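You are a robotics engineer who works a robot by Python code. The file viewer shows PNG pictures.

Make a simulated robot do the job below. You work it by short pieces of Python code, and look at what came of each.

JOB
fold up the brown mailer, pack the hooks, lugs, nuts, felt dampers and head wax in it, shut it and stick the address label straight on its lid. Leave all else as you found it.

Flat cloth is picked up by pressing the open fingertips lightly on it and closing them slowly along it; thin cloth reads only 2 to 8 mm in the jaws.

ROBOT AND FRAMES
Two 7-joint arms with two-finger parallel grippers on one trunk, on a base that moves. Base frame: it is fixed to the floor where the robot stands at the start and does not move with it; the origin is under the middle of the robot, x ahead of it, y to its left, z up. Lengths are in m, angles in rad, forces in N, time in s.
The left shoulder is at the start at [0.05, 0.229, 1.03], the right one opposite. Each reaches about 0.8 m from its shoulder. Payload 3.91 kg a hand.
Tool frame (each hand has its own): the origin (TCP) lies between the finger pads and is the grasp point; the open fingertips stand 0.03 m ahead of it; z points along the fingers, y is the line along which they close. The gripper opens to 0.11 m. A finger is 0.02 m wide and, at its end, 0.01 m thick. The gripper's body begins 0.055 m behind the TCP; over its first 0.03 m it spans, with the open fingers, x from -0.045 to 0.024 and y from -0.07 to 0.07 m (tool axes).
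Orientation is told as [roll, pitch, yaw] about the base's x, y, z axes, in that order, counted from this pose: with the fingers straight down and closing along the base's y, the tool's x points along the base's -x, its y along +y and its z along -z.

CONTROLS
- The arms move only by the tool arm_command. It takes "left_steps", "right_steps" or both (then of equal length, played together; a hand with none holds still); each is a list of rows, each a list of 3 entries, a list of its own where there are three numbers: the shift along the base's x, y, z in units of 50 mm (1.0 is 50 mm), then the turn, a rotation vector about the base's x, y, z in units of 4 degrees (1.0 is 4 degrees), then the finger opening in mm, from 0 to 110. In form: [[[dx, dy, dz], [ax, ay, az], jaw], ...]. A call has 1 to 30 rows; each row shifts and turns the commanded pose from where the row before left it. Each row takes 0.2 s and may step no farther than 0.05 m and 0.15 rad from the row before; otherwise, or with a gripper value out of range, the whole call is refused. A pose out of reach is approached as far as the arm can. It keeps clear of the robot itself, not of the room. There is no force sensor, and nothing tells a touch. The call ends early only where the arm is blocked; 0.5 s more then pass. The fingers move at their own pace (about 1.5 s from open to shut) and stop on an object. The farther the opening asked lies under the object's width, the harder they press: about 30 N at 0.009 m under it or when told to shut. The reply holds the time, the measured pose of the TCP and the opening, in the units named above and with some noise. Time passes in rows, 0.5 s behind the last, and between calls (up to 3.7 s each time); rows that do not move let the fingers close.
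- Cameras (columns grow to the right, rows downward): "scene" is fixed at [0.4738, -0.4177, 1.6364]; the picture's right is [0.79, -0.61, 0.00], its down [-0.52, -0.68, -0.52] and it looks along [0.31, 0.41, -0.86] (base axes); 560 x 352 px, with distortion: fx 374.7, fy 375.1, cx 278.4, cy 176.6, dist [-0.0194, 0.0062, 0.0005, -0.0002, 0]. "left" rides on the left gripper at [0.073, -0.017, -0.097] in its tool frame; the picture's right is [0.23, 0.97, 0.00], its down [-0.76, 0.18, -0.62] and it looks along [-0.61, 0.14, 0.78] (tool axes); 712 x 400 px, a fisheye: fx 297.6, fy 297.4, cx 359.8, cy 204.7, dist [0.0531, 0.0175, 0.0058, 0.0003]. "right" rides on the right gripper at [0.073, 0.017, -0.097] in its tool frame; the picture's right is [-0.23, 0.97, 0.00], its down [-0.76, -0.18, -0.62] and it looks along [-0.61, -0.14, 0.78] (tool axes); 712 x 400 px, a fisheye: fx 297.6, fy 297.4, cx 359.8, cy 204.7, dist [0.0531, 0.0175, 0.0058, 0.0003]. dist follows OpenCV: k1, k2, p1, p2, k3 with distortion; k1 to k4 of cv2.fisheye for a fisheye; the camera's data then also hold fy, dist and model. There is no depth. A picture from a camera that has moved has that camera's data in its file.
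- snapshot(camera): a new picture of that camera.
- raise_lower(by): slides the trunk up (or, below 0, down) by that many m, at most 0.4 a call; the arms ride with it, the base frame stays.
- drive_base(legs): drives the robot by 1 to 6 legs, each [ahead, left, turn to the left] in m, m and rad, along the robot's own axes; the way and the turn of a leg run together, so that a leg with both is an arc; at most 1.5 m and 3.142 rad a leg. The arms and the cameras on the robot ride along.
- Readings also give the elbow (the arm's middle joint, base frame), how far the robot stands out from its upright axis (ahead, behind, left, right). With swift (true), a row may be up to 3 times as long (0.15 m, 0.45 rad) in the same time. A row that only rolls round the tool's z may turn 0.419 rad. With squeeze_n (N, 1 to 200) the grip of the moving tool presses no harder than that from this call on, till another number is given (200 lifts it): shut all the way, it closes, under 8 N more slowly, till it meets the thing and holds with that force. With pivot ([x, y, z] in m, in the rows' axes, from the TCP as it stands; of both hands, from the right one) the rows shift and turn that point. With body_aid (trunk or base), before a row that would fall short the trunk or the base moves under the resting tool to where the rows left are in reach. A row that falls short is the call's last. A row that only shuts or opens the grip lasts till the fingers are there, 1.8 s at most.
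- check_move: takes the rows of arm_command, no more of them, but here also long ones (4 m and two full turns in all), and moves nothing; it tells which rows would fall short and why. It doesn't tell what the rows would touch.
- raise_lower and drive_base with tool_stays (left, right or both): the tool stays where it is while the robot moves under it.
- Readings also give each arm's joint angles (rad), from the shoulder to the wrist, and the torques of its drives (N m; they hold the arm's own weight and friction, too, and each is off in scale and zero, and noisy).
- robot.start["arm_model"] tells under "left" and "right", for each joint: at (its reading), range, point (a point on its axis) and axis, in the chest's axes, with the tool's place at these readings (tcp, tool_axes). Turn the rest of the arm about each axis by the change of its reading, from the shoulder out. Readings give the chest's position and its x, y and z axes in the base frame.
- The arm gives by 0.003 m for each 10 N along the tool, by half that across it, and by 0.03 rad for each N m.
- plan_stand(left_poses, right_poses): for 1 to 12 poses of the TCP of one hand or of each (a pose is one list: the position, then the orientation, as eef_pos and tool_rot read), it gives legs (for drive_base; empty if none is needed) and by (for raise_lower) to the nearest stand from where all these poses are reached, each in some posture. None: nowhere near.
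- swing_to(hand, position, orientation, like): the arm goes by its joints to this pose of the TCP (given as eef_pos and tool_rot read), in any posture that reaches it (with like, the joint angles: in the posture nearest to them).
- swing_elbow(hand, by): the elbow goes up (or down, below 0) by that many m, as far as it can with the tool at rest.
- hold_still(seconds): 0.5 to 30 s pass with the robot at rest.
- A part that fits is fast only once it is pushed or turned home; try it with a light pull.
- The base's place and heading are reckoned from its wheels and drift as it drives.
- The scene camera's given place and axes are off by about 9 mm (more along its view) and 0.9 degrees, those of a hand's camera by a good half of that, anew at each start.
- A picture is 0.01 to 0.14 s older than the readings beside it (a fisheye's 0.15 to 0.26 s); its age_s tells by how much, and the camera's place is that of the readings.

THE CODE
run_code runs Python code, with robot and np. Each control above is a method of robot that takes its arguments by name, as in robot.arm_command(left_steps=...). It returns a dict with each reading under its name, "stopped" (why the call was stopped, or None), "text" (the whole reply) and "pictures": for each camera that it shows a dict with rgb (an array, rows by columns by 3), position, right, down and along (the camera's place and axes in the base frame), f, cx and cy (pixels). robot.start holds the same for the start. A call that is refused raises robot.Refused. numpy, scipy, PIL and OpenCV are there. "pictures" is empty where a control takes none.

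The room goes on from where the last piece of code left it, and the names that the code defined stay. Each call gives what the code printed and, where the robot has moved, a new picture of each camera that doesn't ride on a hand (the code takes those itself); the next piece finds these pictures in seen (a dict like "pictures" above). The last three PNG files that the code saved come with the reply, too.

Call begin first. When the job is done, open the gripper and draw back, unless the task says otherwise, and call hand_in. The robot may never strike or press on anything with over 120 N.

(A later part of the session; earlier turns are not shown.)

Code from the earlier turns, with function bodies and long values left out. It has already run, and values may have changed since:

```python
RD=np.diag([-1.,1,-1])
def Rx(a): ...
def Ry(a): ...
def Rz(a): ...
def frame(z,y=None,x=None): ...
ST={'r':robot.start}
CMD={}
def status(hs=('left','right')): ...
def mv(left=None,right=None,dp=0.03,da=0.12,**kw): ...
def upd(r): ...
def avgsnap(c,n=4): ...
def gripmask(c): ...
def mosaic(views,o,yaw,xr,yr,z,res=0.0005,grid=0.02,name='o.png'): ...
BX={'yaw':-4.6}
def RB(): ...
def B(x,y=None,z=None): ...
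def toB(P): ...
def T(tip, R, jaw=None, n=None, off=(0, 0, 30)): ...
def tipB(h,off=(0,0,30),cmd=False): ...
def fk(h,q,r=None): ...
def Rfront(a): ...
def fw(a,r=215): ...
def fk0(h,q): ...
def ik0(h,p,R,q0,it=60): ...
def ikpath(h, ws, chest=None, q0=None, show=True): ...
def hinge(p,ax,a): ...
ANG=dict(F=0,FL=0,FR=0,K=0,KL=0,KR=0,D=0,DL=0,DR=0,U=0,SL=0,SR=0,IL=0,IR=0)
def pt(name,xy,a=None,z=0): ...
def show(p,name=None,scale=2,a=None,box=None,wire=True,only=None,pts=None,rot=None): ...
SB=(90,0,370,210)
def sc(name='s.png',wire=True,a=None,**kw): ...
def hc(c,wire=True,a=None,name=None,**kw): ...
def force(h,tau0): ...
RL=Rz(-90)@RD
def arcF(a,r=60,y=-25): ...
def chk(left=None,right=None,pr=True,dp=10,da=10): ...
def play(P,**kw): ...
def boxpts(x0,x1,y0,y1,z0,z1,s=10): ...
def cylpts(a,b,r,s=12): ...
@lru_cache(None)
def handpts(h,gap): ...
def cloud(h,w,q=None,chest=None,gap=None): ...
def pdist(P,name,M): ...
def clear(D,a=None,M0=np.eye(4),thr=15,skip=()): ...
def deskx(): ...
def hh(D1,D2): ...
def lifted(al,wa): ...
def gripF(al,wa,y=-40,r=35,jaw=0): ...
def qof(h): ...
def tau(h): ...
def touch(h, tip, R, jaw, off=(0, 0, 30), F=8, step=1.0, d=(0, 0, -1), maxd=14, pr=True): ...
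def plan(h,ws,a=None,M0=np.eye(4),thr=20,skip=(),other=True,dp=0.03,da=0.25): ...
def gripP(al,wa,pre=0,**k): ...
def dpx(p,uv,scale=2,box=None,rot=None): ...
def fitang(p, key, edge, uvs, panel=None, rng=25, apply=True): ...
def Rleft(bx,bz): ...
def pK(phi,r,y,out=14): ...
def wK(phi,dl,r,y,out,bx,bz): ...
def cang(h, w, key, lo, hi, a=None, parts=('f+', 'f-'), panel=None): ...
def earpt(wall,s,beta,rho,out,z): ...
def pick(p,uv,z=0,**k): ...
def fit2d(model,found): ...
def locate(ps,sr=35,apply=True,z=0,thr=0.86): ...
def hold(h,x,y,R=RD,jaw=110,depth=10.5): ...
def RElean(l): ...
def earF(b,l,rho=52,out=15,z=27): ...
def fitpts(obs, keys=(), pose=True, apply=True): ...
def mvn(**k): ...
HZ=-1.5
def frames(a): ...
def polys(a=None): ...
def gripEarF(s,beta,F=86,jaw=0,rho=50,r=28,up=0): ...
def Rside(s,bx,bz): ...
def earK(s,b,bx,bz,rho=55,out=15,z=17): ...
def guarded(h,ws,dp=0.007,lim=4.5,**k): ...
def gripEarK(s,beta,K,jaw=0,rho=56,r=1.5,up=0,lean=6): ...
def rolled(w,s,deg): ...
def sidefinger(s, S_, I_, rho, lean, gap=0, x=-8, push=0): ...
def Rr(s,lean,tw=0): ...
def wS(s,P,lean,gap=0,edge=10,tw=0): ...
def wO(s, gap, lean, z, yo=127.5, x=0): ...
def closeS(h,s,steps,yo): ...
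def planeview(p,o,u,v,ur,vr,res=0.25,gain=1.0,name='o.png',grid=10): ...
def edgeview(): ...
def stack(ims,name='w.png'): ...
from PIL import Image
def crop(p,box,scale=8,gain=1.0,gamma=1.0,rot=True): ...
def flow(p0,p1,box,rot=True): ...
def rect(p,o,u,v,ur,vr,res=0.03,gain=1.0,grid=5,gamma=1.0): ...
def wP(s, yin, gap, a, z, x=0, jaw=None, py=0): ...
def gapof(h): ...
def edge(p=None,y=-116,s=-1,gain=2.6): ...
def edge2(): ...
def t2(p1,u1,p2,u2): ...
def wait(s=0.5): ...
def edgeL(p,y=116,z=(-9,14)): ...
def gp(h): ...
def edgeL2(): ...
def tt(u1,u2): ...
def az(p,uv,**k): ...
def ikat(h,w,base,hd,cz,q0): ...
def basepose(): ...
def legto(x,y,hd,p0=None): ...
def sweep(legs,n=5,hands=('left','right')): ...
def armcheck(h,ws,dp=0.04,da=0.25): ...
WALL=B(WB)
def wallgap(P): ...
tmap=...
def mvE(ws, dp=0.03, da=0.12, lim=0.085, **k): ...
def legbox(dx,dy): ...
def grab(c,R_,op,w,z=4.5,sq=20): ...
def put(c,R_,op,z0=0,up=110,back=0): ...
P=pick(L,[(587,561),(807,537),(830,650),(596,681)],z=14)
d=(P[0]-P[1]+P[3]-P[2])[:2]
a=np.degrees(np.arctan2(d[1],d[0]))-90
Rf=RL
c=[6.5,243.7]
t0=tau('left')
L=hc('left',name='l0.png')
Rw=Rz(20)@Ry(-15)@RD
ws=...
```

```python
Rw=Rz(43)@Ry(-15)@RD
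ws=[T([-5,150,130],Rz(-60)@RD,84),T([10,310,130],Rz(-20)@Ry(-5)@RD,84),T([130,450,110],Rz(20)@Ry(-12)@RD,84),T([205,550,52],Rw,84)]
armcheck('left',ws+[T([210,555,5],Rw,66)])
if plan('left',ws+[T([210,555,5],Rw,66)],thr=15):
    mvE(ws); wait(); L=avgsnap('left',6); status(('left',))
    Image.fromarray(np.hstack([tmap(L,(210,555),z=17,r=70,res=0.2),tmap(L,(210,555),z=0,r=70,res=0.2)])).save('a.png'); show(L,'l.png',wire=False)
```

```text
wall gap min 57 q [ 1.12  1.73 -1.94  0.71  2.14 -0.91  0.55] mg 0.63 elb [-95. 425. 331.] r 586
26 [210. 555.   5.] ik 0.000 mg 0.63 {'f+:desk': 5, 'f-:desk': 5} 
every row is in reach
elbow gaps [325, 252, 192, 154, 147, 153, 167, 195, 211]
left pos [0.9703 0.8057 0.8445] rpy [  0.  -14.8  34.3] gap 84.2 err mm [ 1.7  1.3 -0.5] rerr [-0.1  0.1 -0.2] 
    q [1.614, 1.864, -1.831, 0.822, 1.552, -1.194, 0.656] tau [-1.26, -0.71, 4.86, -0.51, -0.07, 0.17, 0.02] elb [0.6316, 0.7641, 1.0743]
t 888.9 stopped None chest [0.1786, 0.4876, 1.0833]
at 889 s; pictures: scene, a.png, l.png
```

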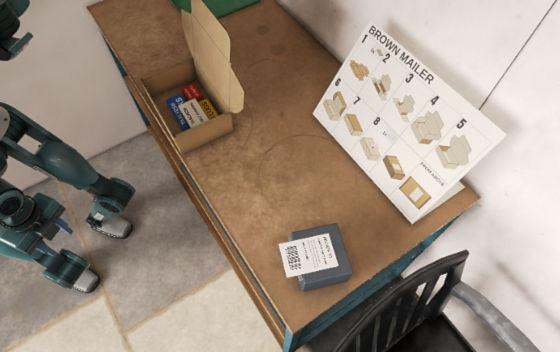

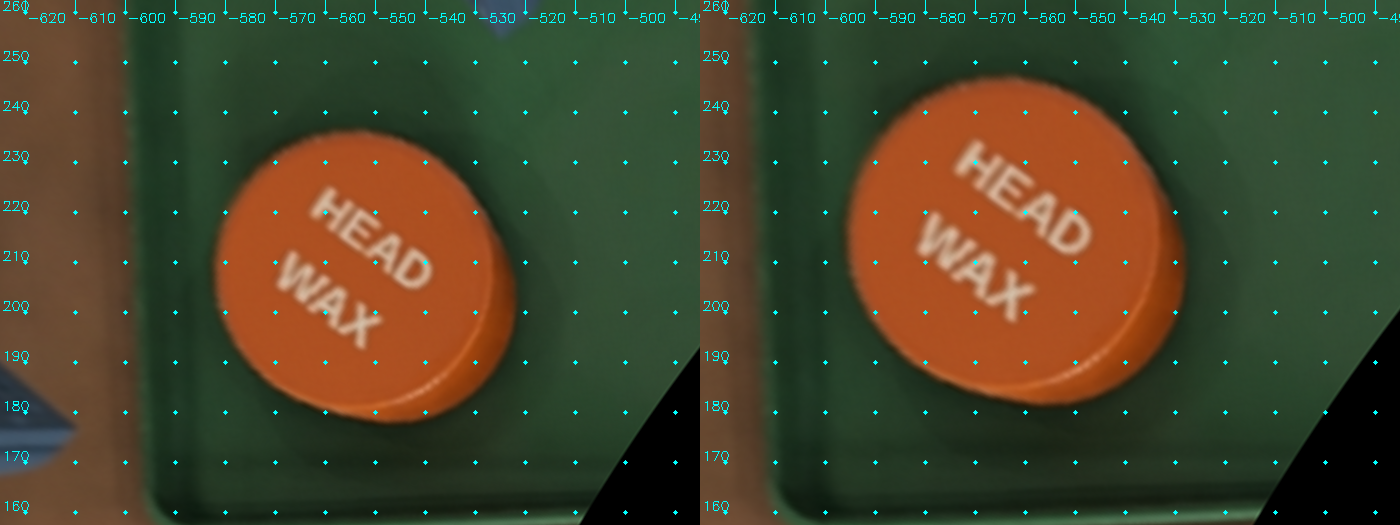

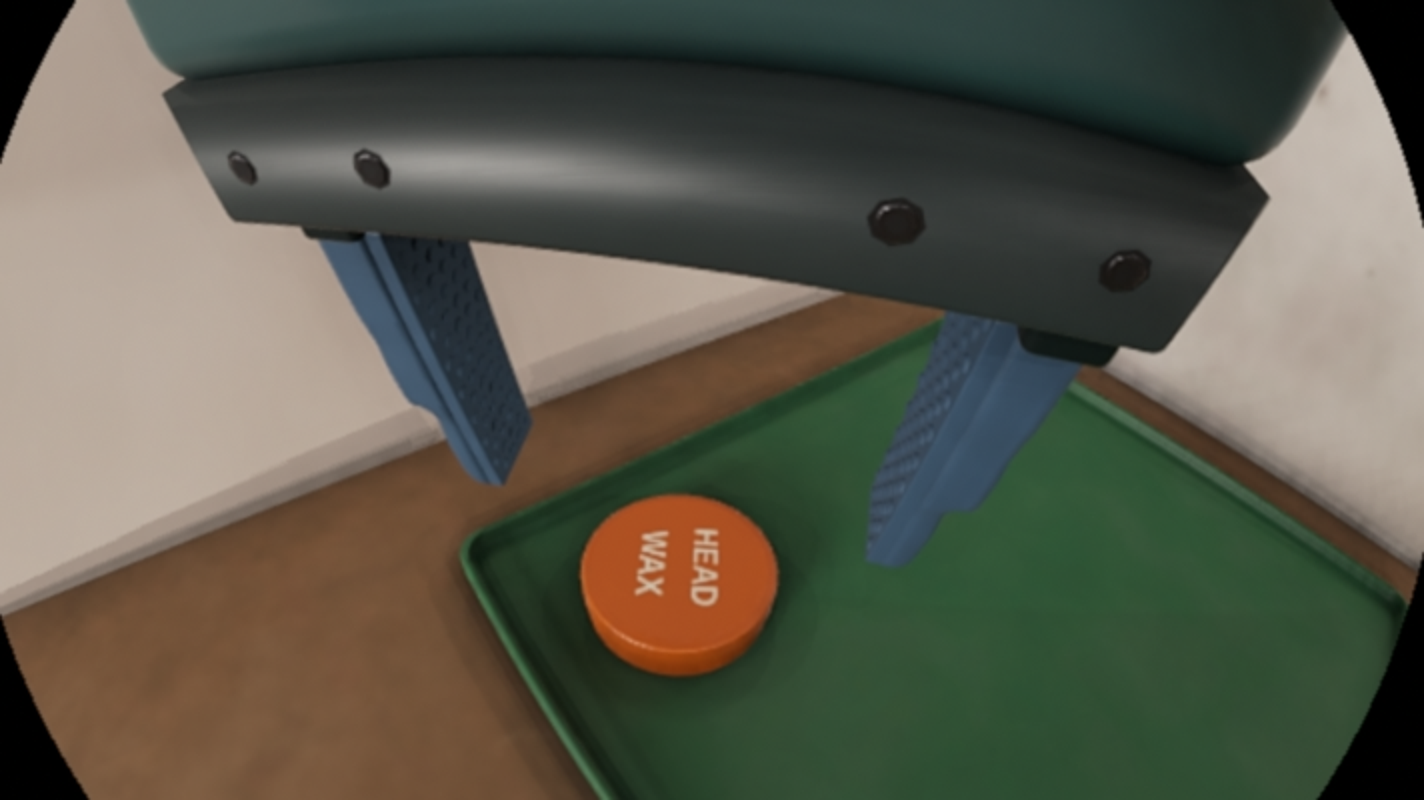

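```python
grab([208.5,554.5],Rw,66,55.5,z=4.5,sq=24)
L=hc('left',wire=False,name='l0.png')
Rp=Ry(-15)@RD
ws=[T([130,450,90],Rz(20)@Rp),T([70,370,100],Rz(5)@Rp),T([15,280,105],Rp),T([10,170,105],Rp),T([10,60,105],Rp)]
if plan('left',ws+[T([12,60,21],Rp,66)],thr=12):
    for w in ws:
        mvE(w,dp=0.02); print(gp('left'))
        if gp('left')<50: raise RuntimeError('lost')
    wait(); L=hc('left'); status(('left',))
```

```text
lag 3.2; lag 3.0; 
[210.8 556.4   4.6] [ 1.3  1.2 -1.9]
gap 53.8
gap 53.8
22 [11. 60. 49.] ik 0.000 mg 0.35 {'f+:FL': 9, 'f+:KL': 4, 'f+:TL': 8, 'f+:IL': 8} 
23 [12. 60. 21.] ik 0.000 mg 0.37 {'f+:FL': 7, 'f+:KL': 2, 'f+:TL': 8, 'f+:IL': 8} 
every row is in reach
elbow gaps [178, 162, 156]
53.8
elbow gaps [150, 145]
53.8
elbow gaps [151, 153]
53.8
elbow gaps [172, 210]
53.8
elbow gaps [251, 305]
53.8
left pos [0.705  0.3553 0.8974] rpy [ -0.2 -15.   -8.5] gap 53.8 err mm [ 3.3  1.  -0.6] rerr [-0.2  0.1 -0. ] 
    q [1.415, 1.482, -1.428, 2.178, 1.292, -1.576, 1.614] tau [6.76, 1.62, 5.99, 0.22, -0.15, -0.04, 0.02] elb [0.6949, 0.6652, 1.0834]
t 907.7 stopped None chest [0.177, 0.4876, 1.0855]
at 908 s; pictures: scene, l0.png, left.png
```

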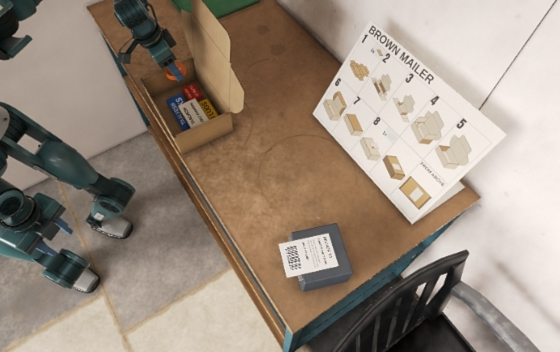

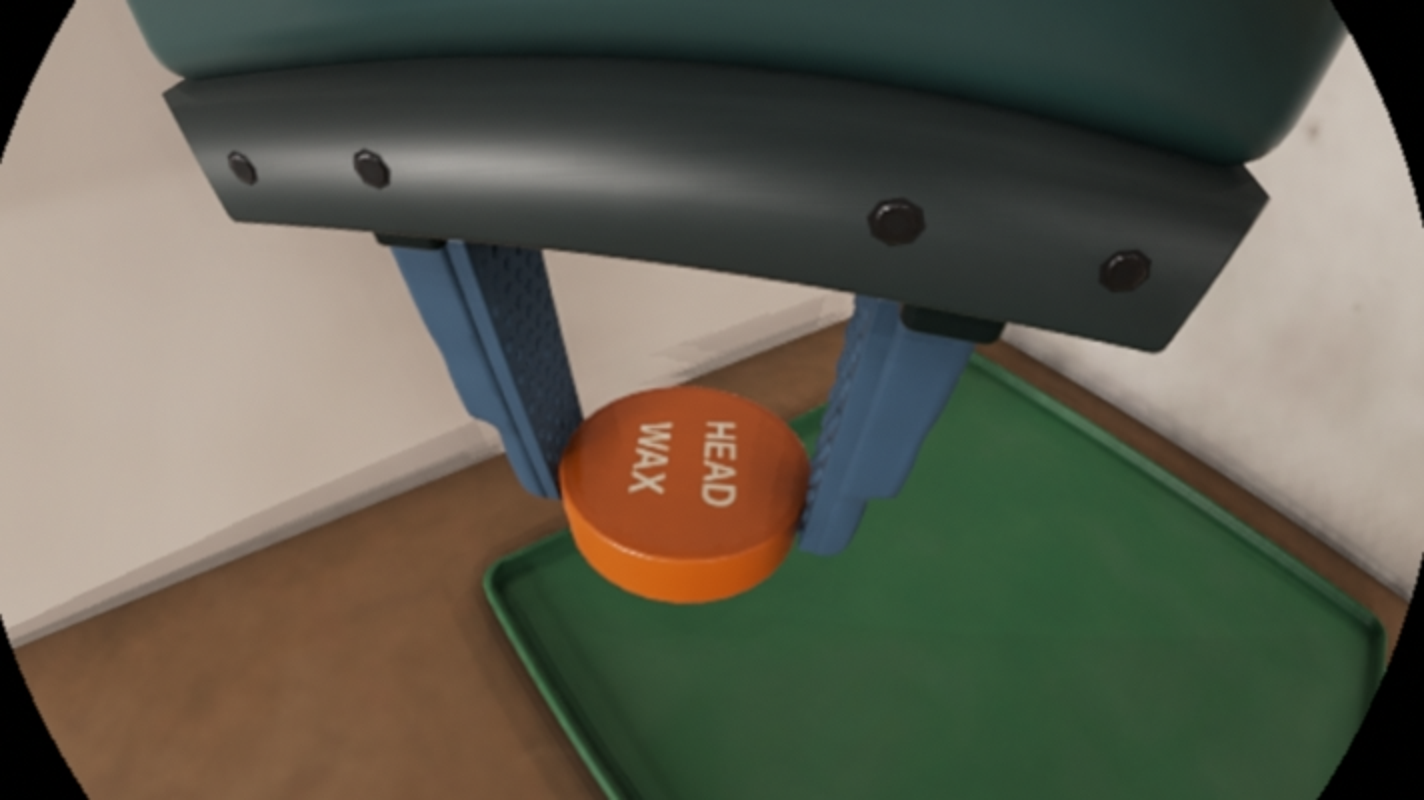

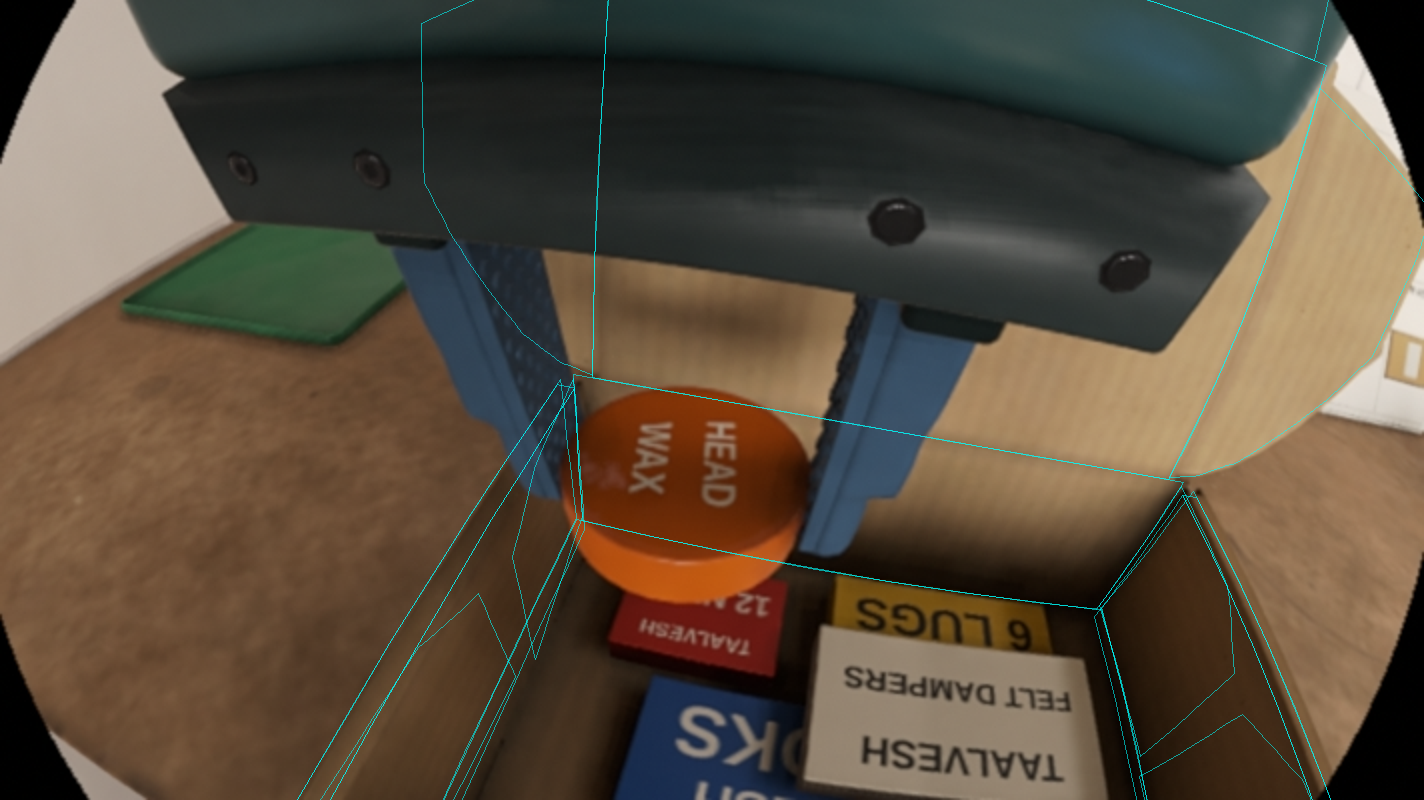

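```python
ANG.update(FL=90,KL=90,FR=90,KR=90)
print(pick(L,[(820,627),(803,780)],z=34).round(1))
mv(left=T([9,60.5,60],Rp),dp=0.015)
put([9,60.5],Rp,63,z0=16,back=5,up=125)
mv(left=T([-5,20,135],Ry(-5)@RD,100),dp=0.02); wait()
L=hc('left'); S=sc(wire=False)
Image.fromarray(rect(L,[0,0,34],[0,-1,0],[1,0,0],(-140,140),(-90,100),res=0.22,gain=1.6,grid=10)).save('a.png')
```

```text
[[ 26.9  15.9  34. ]
 [-25.7  15.9  34. ]]
9 [11.7 63.4 25.3] [ 0.2 -0.7 -1.4]
6 [10.9 63.3 21.8] [ 0.7 -1.2 -2.6]
4.5 [11.7 62.2 20.8] [ 1.1 -1.4 -3.6]
at 917 s; pictures: scene, left.png, s.png, a.png
```

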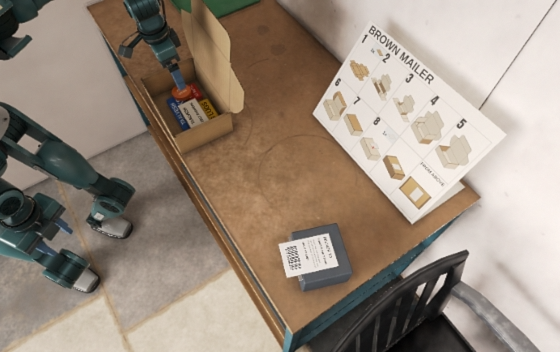

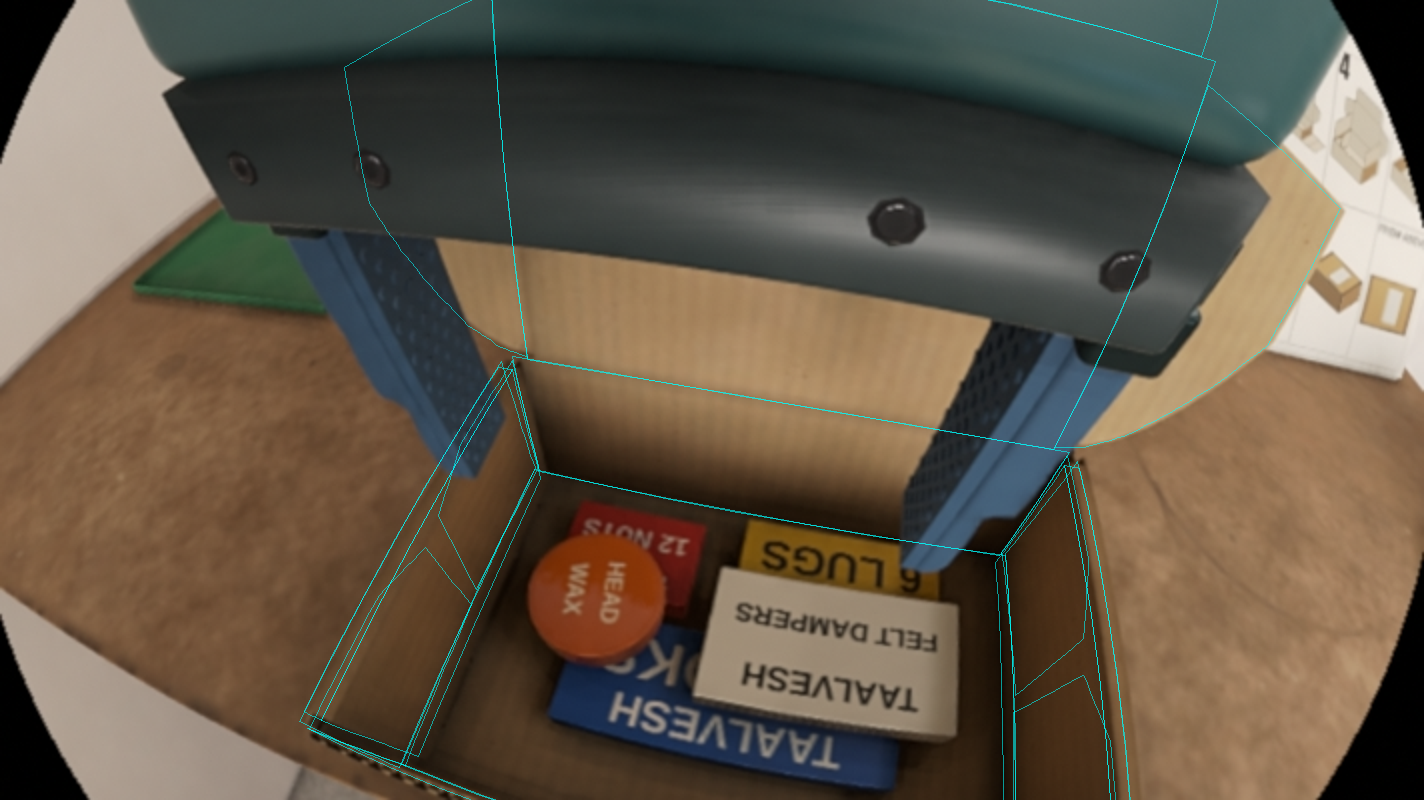

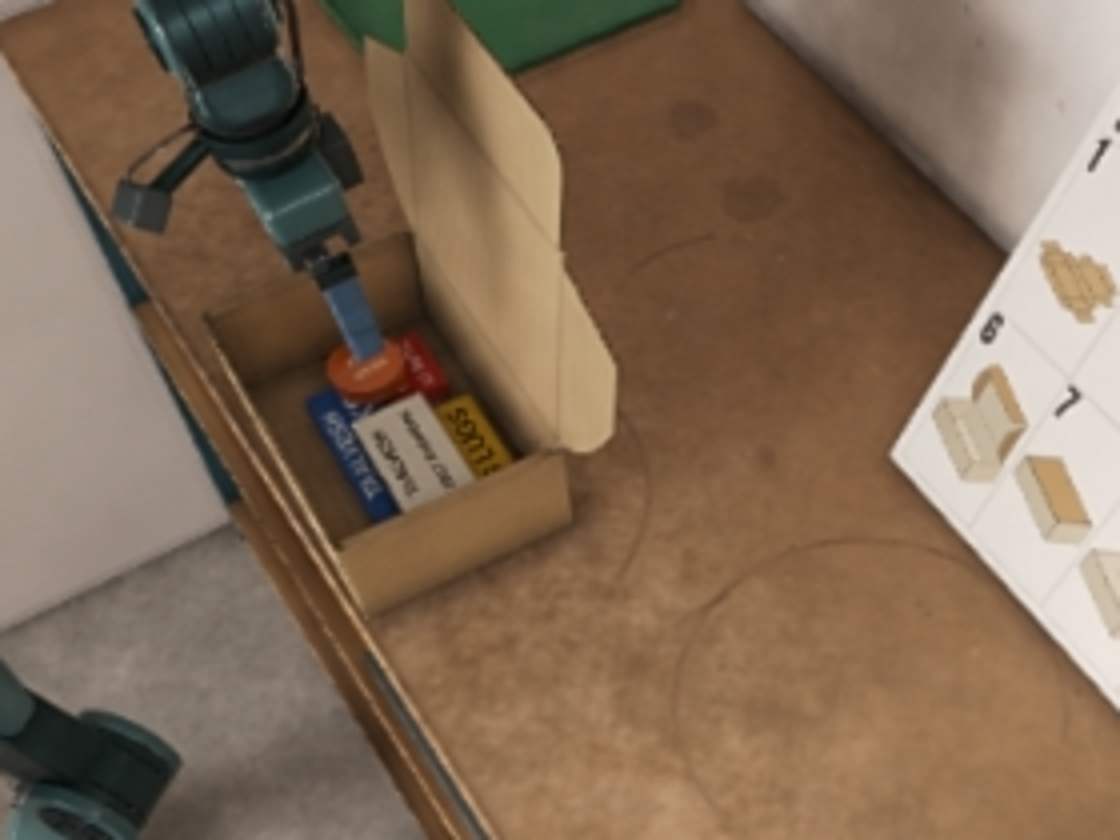

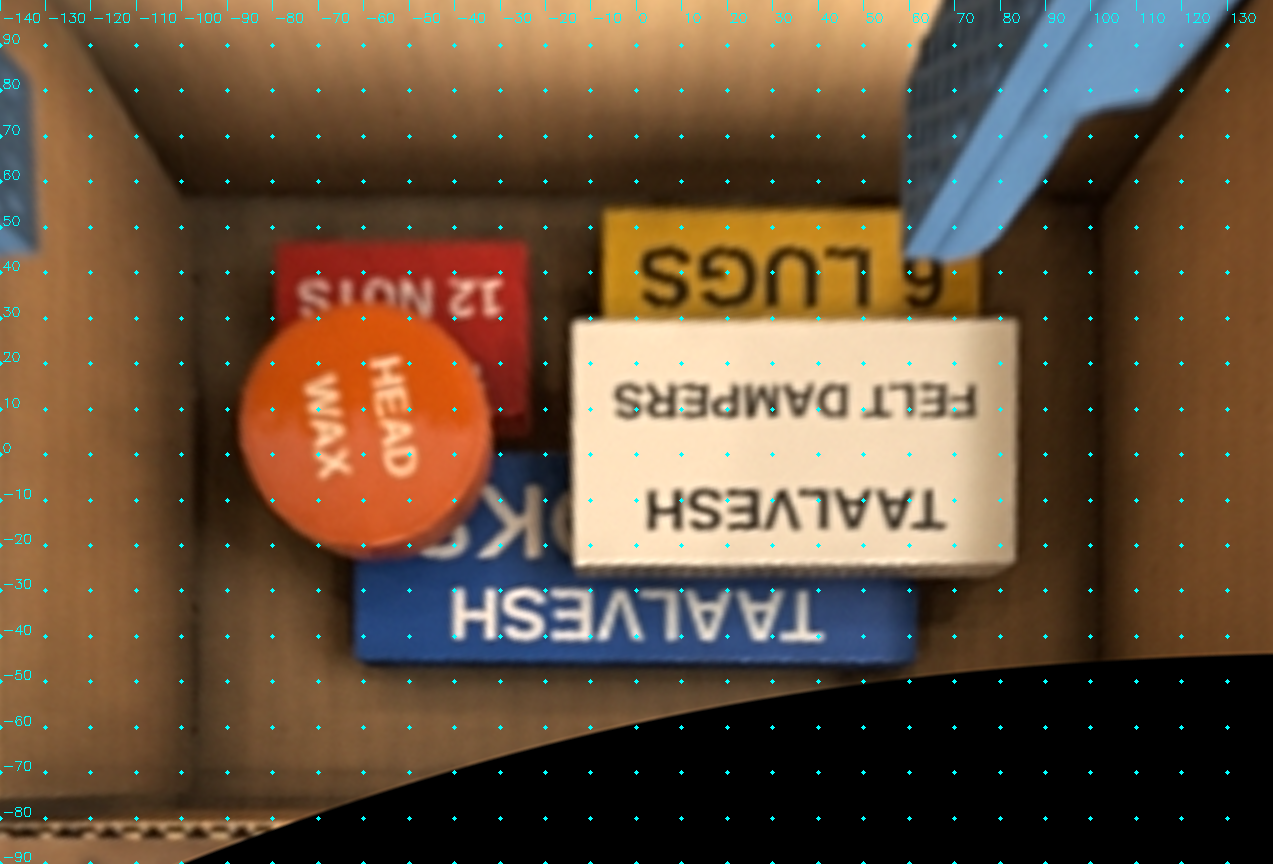

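```python
mv(left=T([-30,120,150],Rz(-30)@RD,60),dp=0.03)
r=upd(robot.raise_lower(by=0.09)); print(r['stopped'])
mv(right=(CMD['right'][0]+np.array([-0.04,-0.03,0.06]),None,60),dp=0.03); status()
p=basepose(); tgt=B(-440,0,0); print(tgt,BX)
l1=legto(0.19,0.42,-35); p1=np.array([0.19,0.42,np.radians(-35)])
l2=legto(tgt[0],tgt[1],BX['yaw']+2,p1); print(l1,l2)
sweep([l1,l2],4)
```

```text
None
left pos [0.6811 0.419  1.033 ] rpy [ -0.1  -0.2 -38.1] gap 59.8 err mm [-1.2 -0.4  1.3] rerr [0. 0. 0.] 
    q [1.421, 1.682, -1.255, 2.197, 1.681, -1.693, 0.925] tau [4.26, 0.88, 5.64, -0.45, 0.09, -0.07, 0.0] elb [0.6679, 0.717, 1.1867]
right pos [0.206  0.0828 1.0063] rpy [  0.3  -0.4 -62.8] gap 60.0 err mm [0.  1.1 1.6] rerr [ 0.1 -0.1  0. ] 
    q [2.004, 0.82, -1.99, 2.154, -1.379, 1.33, -1.864] tau [6.58, -1.9, 6.44, -2.36, 0.05, 0.09, 0.07] elb [-0.0855, 0.0476, 1.2613]
t 920.9 stopped None chest [0.178, 0.4884, 1.1738]
[0.2554 0.3607 0.764 ] {'yaw': np.float64(-8.546404055695426), 'o': array([0.6905, 0.2953, 0.764 ])}
[0.06077496424540792, -0.03497372532000933, 0.45813476180198465] [0.08305208368804165, -0.032566248345489046, 0.4966089332602199]
[ 0.176  0.47  -0.954] [('l', {}, 183), ('r', {}, 814)]
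[ 0.179  0.453 -0.84 ] [('l', {}, 157), ('r', {}, 846)]
[ 0.183  0.436 -0.725] [('l', {}, 136), ('r', {}, 849)]
[ 0.19   0.42  -0.611] [('l', {}, 112), ('r', {}, 846)]
[ 0.203  0.402 -0.487] [('l', {}, 92), ('r', {}, 836)]
[ 0.219  0.386 -0.363] [('l', {}, 77), ('r', {}, 813)]
[ 0.236  0.372 -0.238] [('l', {}, 69), ('r', {}, 785)]
[ 0.255  0.361 -0.114] [('l', {}, 68), ('r', {}, 752)]
at 921 s; pictures: scene
```

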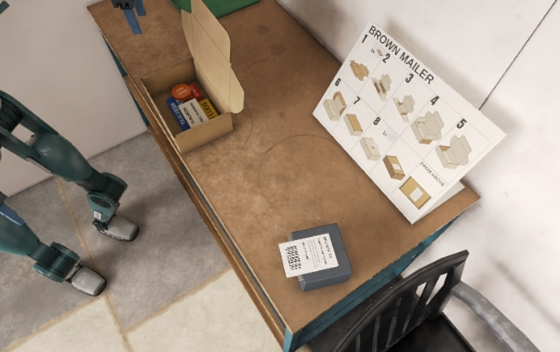

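```python
r=upd(robot.drive_base(legs=[l1,l2])); print(r['stopped'],r['robot x, y, heading']); status()
ws=dict(left=T([-45,150,170],Rz(-15)@Ry(-15)@RD,100),right=T([-45,-150,170],Rz(15)@Ry(-15)@RD,100))
if plan('left',ws['left'],thr=40) and plan('right',ws['right'],thr=40):
    mv(**ws,dp=0.03); wait(); L=hc('left'); R=hc('right'); S=sc(); status()
```

```text
None [0.2594, 0.3593, -0.07]
left pos [0.5907 0.7474 1.0311] rpy [-0.2 -0.2 19. ] gap 59.8 err mm [0. 0. 0.] rerr [0. 0. 0.] 
    q [1.422, 1.682, -1.255, 2.197, 1.681, -1.693, 0.925] tau [4.37, 0.81, 5.56, -0.67, 0.08, -0.07, -0.02] elb [0.3313, 0.8976, 1.1863]
right pos [0.6166 0.1651 1.0058] rpy [ 0.1 -0.3 -5.6] gap 60.0 err mm [0. 0. 0.] rerr [0. 0. 0.] 
    q [2.004, 0.817, -1.991, 2.152, -1.377, 1.332, -1.862] tau [6.78, -1.91, 6.23, -1.24, 0.03, -0.02, 0.04] elb [0.4855, -0.0983, 1.2617]
t 923.9 stopped None chest [0.2595, 0.3618, 1.1743]
every row is in reach
every row is in reach
left pos [0.6616 0.4524 0.9636] rpy [  0.2 -15.2 -23.3] gap 99.6 err mm [ 0.4 -1.   0.6] rerr [ 0.1 -0.3  0.3] 
    q [1.347, 0.757, -1.421, 2.199, 1.203, -1.539, 1.077] tau [10.66, 0.17, 5.88, 1.23, -0.14, 0.1, 0.03] elb [0.572, 0.7687, 1.1244]
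right pos [0.6174 0.1518 0.9615] rpy [  0.1 -15.    6.2] gap 100.1 err mm [ 1.4 -1.  -1.5] rerr [ 0.1  0.1 -0.2] 
    q [1.936, 0.932, -2.082, 2.335, -1.819, 1.176, -1.883] tau [5.59, -1.19, 6.31, -0.82, -0.13, -0.04, 0.03] elb [0.4646, -0.1222, 1.2352]
t 927.1 stopped None chest [0.2593, 0.3598, 1.1734]
at 927 s; pictures: scene, left.png, right.png, s.png
```

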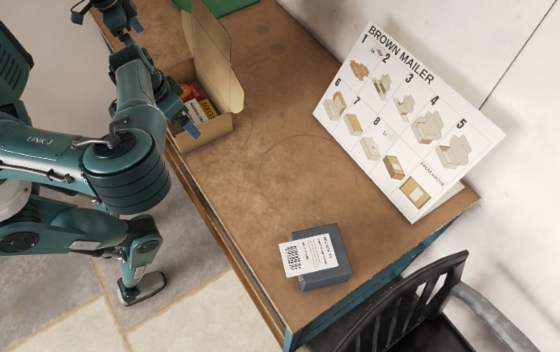

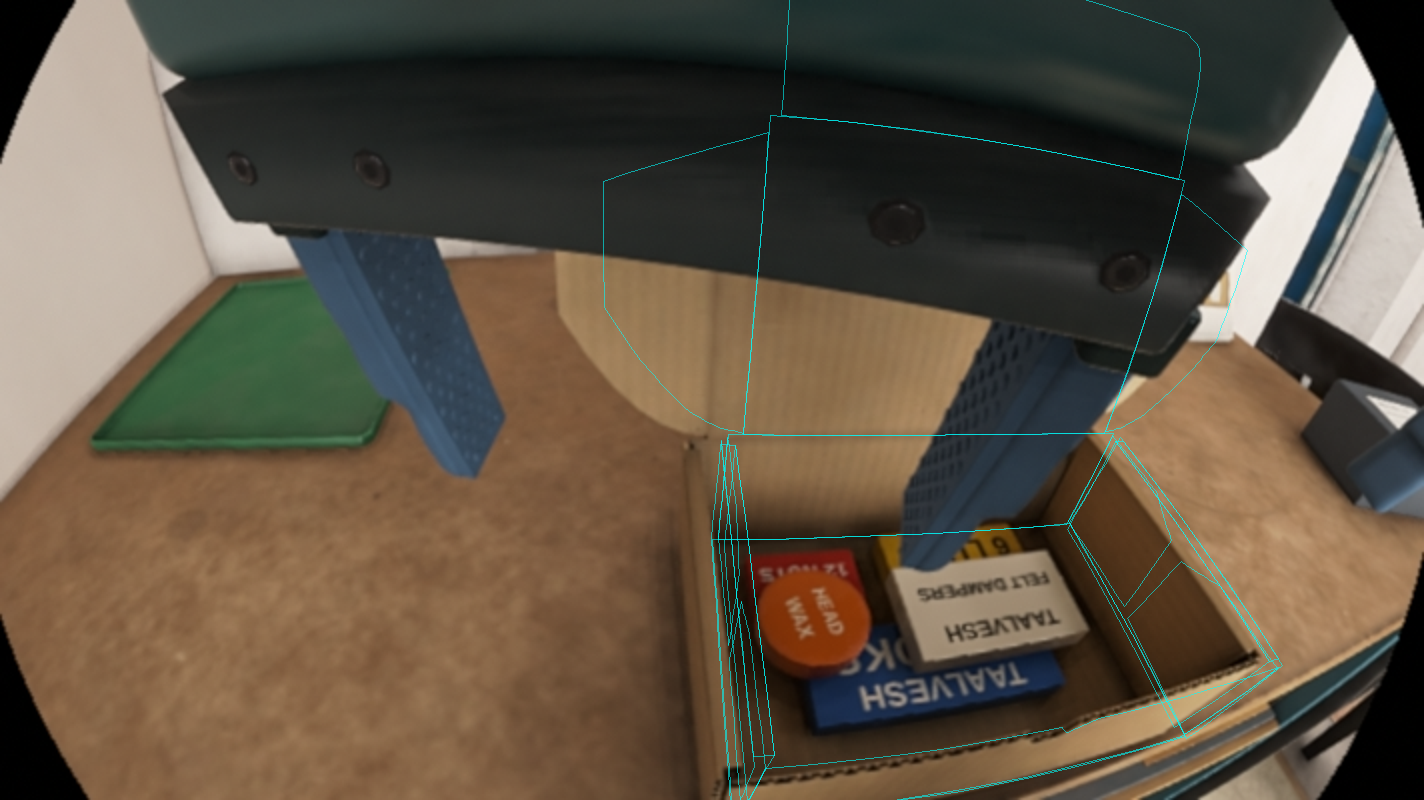

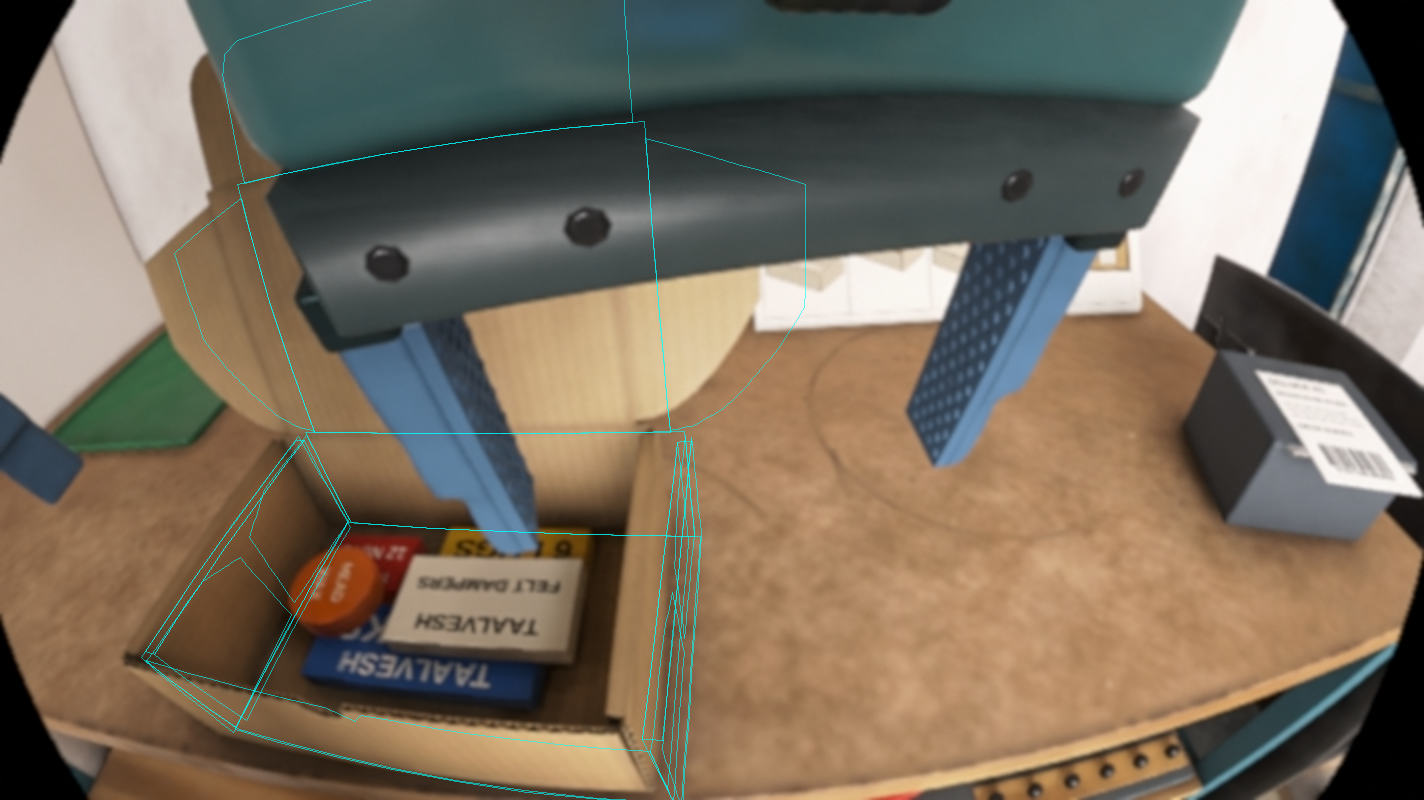

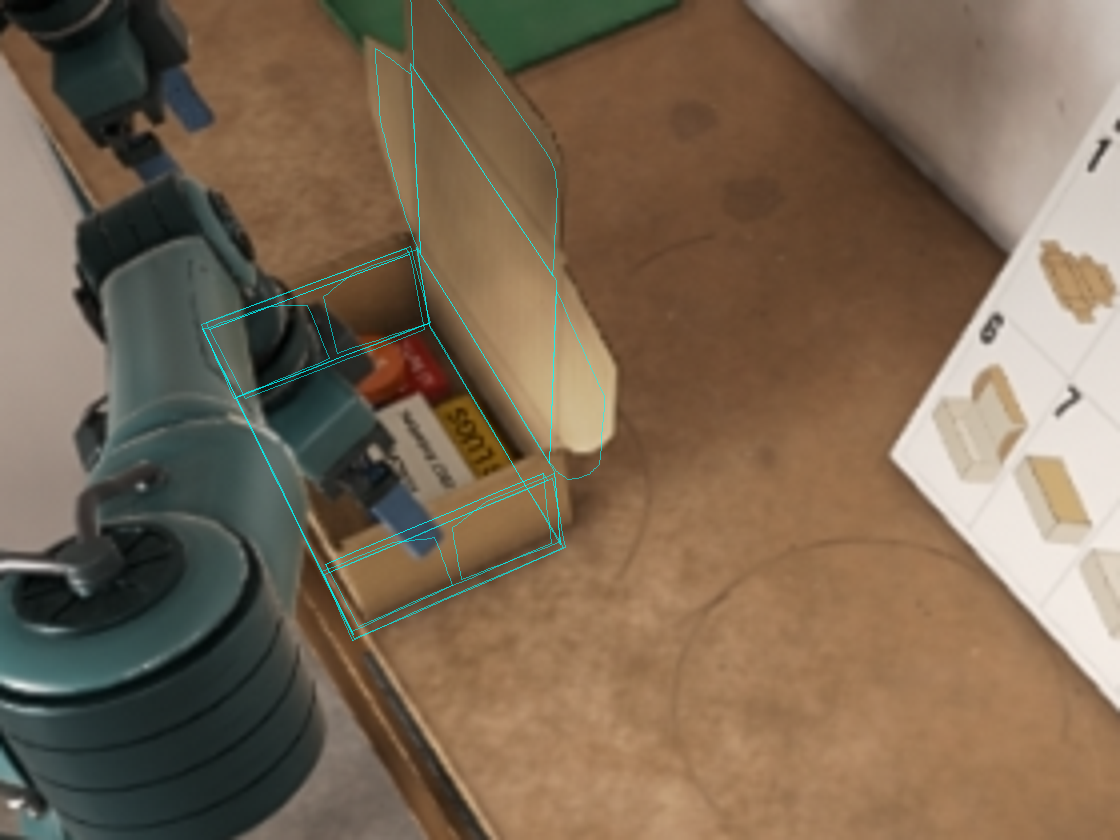

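```python
WB=toB(WALL)
fitpts([(L,'SL',(80.5,202),(690,447),-1.5),(L,'SR',(-80.5,-202),(1262,657),-1.5),(R,'SL',(80.5,202),(279,441),-1.5),(R,'SL',(-80.5,202),(127,657),-1.5),(R,'SR',(80.5,-202),(652,431),-1.5),(R,'SR',(-80.5,-202),(624,725),-1.5),(R,'D',(311.5,113),(208,192)),(R,'DL',(281,181.5),(146,263)),(L,'DL',(224,181.5),(558,310)),(R,'K',(157,-113),(637,421)),(L,'K',(157,113),(707,436))],['K','D','DL'])
WALL=B(WB)
show(L,'l.png'); show(R,'r.png'); show(S,'s.png',4,box=SB); print(BX,ANG, toB(np.array(ST['r']['chest position'])))
```

```text
pose [ 1.7 15.1  2.3] {'K': 84.2, 'D': -1.8, 'DL': 0.9} px [3.5 1.8 2.4 2.3 2.8 2.7 0.3 1.1 1.7 0.6 0.7]
{'yaw': np.float64(-6.288890933009066), 'o': array([0.6945, 0.31  , 0.764 ])} {'F': 88, 'FL': 90, 'FR': 90, 'K': 84.20936677235379, 'KL': 90, 'KR': 90, 'D': -1.8026096833636642, 'DL': 0.8771628374219982, 'DR': 0, 'U': -1, 'SL': 90, 'SR': 90, 'IL': 180, 'IR': 180} [-438.0342    1.8098  409.4   ]
at 927 s; pictures: l.png, r.png, s.png
```

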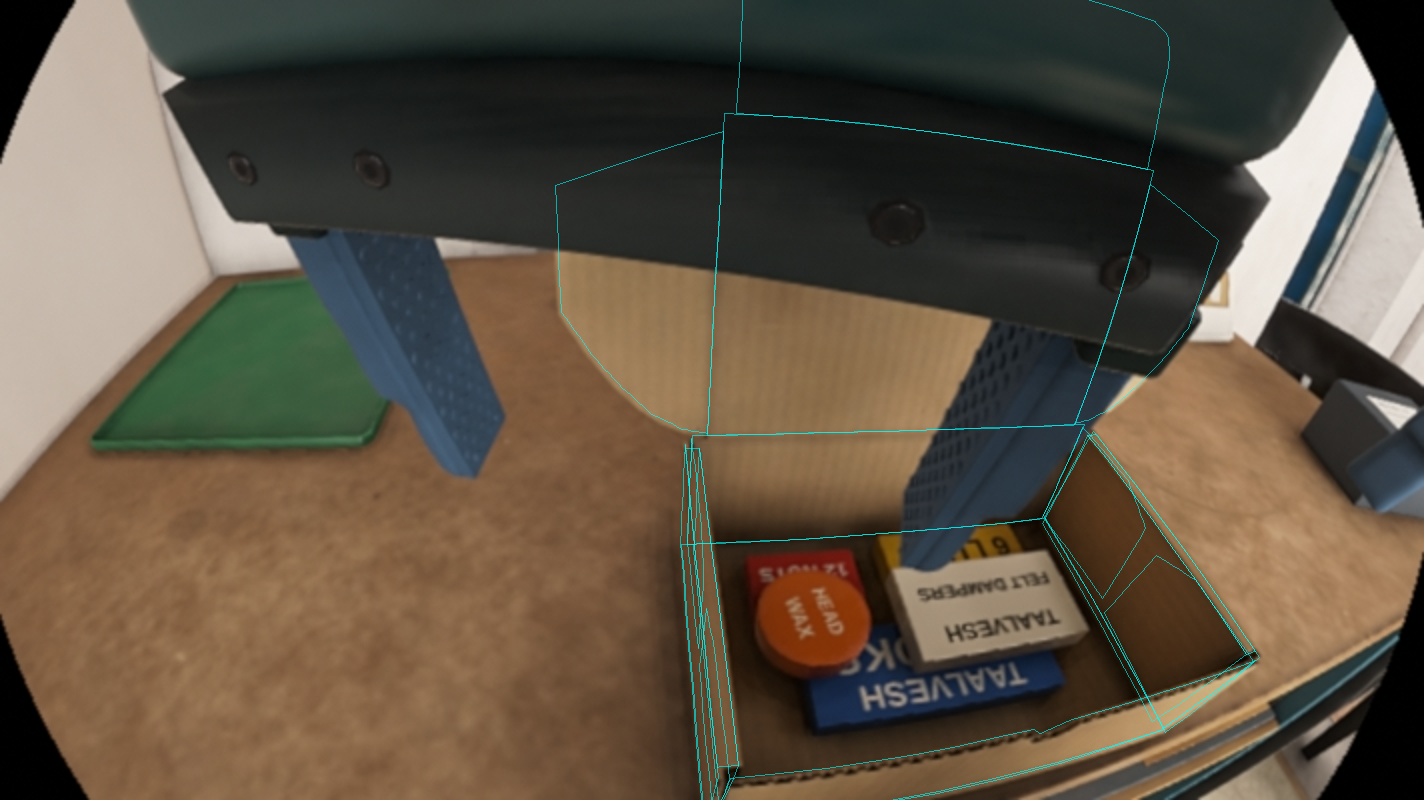

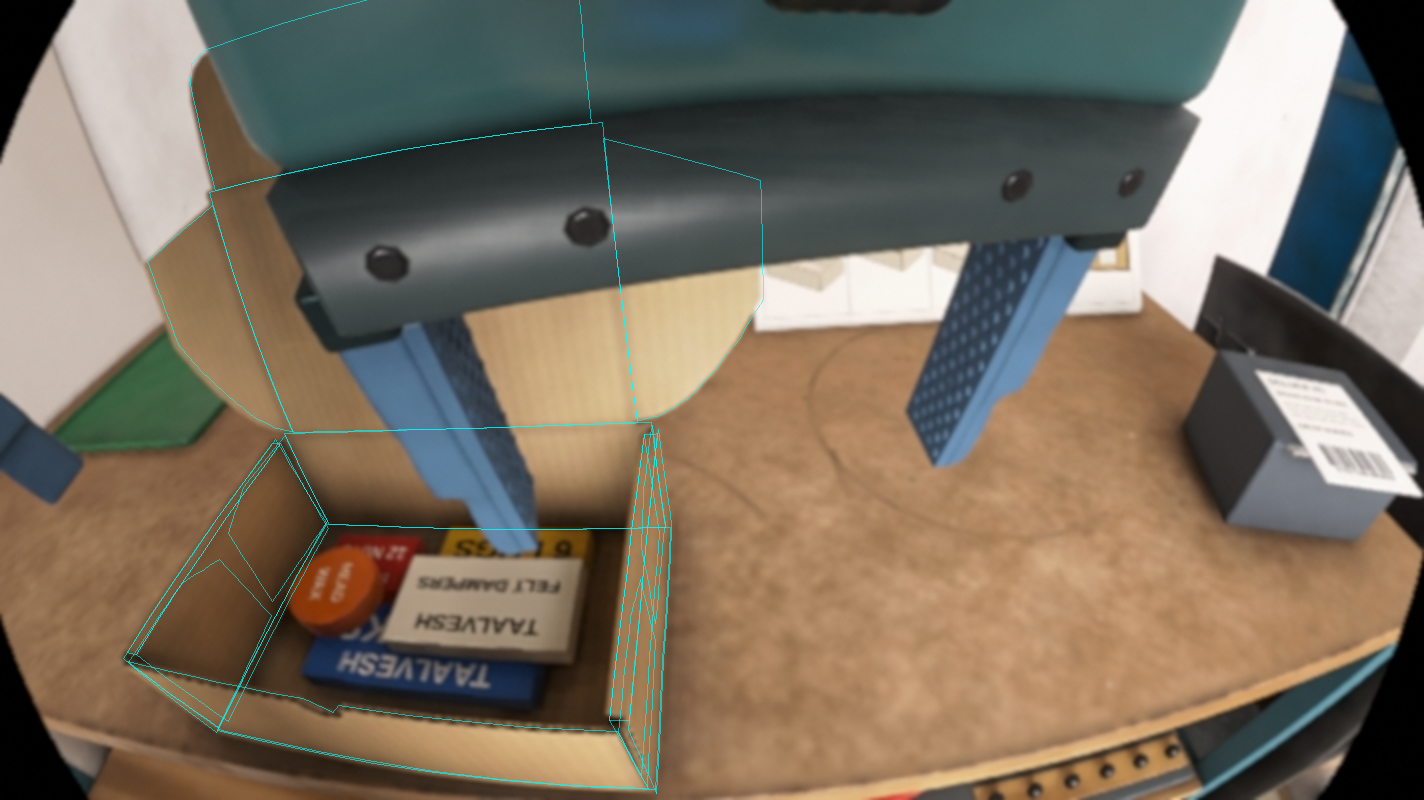

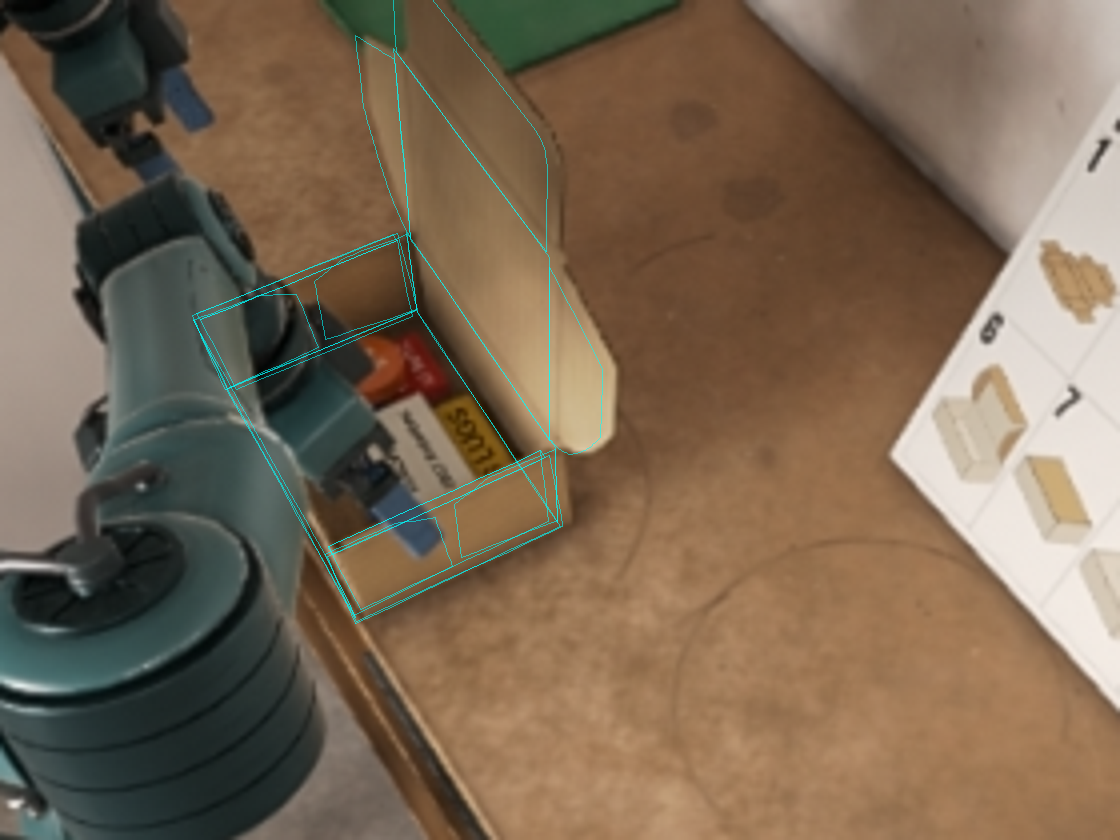

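```python
ANG.update(K=84.5,D=-2.2,DL=0,DR=0,U=-1)
def gripU(s,U,jaw=0,rho=50,depth=24,lean=15,out=0,a=None):
    a=dict(a or ANG,U=U); M=frames(a)['U']; e=M[:3,0]; yv=M[:3,1]
    z=-s*yv*np.cos(np.radians(lean))-e*np.sin(np.radians(lean))
    tip=(M@np.array([311.5+rho,s*(108-depth),HZ,1]))[:3]-z*out
    return T(tip,frame(z,x=e),jaw)
def gripD(s,A,jaw=0,rho=40,al=98,lean=22,out=0,a=None):
    n='DL' if s>0 else 'DR'; a=dict(a or ANG); a[n]=A; M=frames(a)[n]; e=s*M[:3,1]; up=M[:3,0]
    z=-e*np.cos(np.radians(lean))-up*np.sin(np.radians(lean))
    tip=(M@np.array([157+al,s*(113+rho),HZ,1]))[:3]-z*out
    return T(tip,frame(z,x=up),jaw)
def seq(h,ws,angs,thr=12,skip=()):
    q=qof(h)
    for w,a in zip(ws,angs):
        q,e,mg,P=ikpath(h,[w],q0=q,show=False)[0]; D=cloud(h,w,q)
        print(toB(w[0]+0.03*w[1][:,2]).round(),q.round(2),'e%.3f m%.2f'%(e,mg),'elb',P[3].round(),'wall',int(min(wallgap(B(v)).min() for v in D.values())*1e3),clear(D,dict(ANG,**a),thr=thr,skip=skip))
w0=gripU(1,-1,40,out=60); print((RB().T@w0[1]).round(2))
app=[T([-30,230,220],Rx(-30)@Rz(-60)@RD,40),T([40,230,290],Rx(-65)@RL,40),w0]
Us=[-1,20,40,60,80,100]
seq('left',app+[gripU(1,u) for u in Us],[{}]*3+[dict(U=u) for u in Us])
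plan('left',app,thr=25); chk(left=app+[gripU(1,u) for u in Us])
```

```text
[[ 0.15 -0.99 -0.04]
 [-0.26  0.   -0.97]
 [ 0.95  0.15 -0.26]]
[-30. 230. 220.] [ 1.3   1.16 -1.24  1.92  1.9  -1.35 -0.38] e0.000 m0.59 elb [-272.  515.  378.] wall 105 {}
[ 40. 230. 290.] [ 0.86  0.89 -0.54  1.46  2.16 -1.53 -1.17] e0.000 m0.48 elb [-242.  474.  290.] wall 142 {}
[117. 142. 295.] [ 0.91  0.25 -0.06  1.11  1.62 -1.81 -3.  ] e0.345 m0.00 elb [-152.  320.  240.] wall 268 {}
[114.  84. 279.] [ 0.86  0.19 -0.15  1.18  1.6  -1.69 -3.  ] e0.338 m0.00 elb [-157.  299.  225.] wall 316 {'f+:U': 0, 'f-:U': 0}
[ 96.  84. 279.] [ 0.73  0.23 -0.14  1.41  1.59 -1.6  -3.  ] e0.415 m0.00 elb [-184.  308.  197.] wall 306 {'f+:U': 0, 'f-:U': 0}
[ 80.  84. 272.] [ 0.61  0.25 -0.12  1.57  1.58 -1.5  -3.  ] e0.504 m0.00 elb [-213.  315.  174.] wall 299 {'f+:U': 0, 'f-:U': 0}
[ 67.  84. 260.] [ 0.49  0.24 -0.08  1.67  1.58 -1.41 -3.  ] e0.610 m0.00 elb [-242.  312.  152.] wall 300 {'f+:U': 0, 'f-:U': 0}
[ 59.  84. 245.] [ 0.38  0.18 -0.02  1.7   1.58 -1.38 -3.  ] e0.735 m0.00 elb [-268.  294.  134.] wall 316 {'f+:U': 0, 'f-:U': 0}
[ 57.  84. 228.] [ 0.3   0.08  0.07  1.66  1.61 -1.38 -3.  ] e0.878 m0.00 elb [-288.  263.  120.] wall 329 {'f+:U': 0, 'f-:U': 0}
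15 [ 93. 171. 294.] ik 0.024 mg 0.00 {} 
16 [ 99. 164. 294.] ik 0.101 mg 0.00 {} 
17 [105. 156. 294.] ik 0.182 mg 0.00 {} 
18 [111. 149. 295.] ik 0.263 mg 0.00 {} 
19 [117. 142. 295.] ik 0.345 mg 0.00 {} 
left hand would fall short: row 3 (row 3: joint 7 at its end (1 is at the shoulder); short by 0.041 m and 1.065 rad; another posture of the arm reaches the last pose; with body_aid the robot looks for a place from which the rows are in reach)
left hand would fall short: row 3, 4, 5, 6, 7, 8, 9 (row 3: joint 7 at its end (1 is at the shoulder); short by 0.041 m and 1.065 rad; another posture of the arm reaches the last pose; with body_aid the robot looks for a place from which the rows are in reach)
at 927 s; pictures: scene
```

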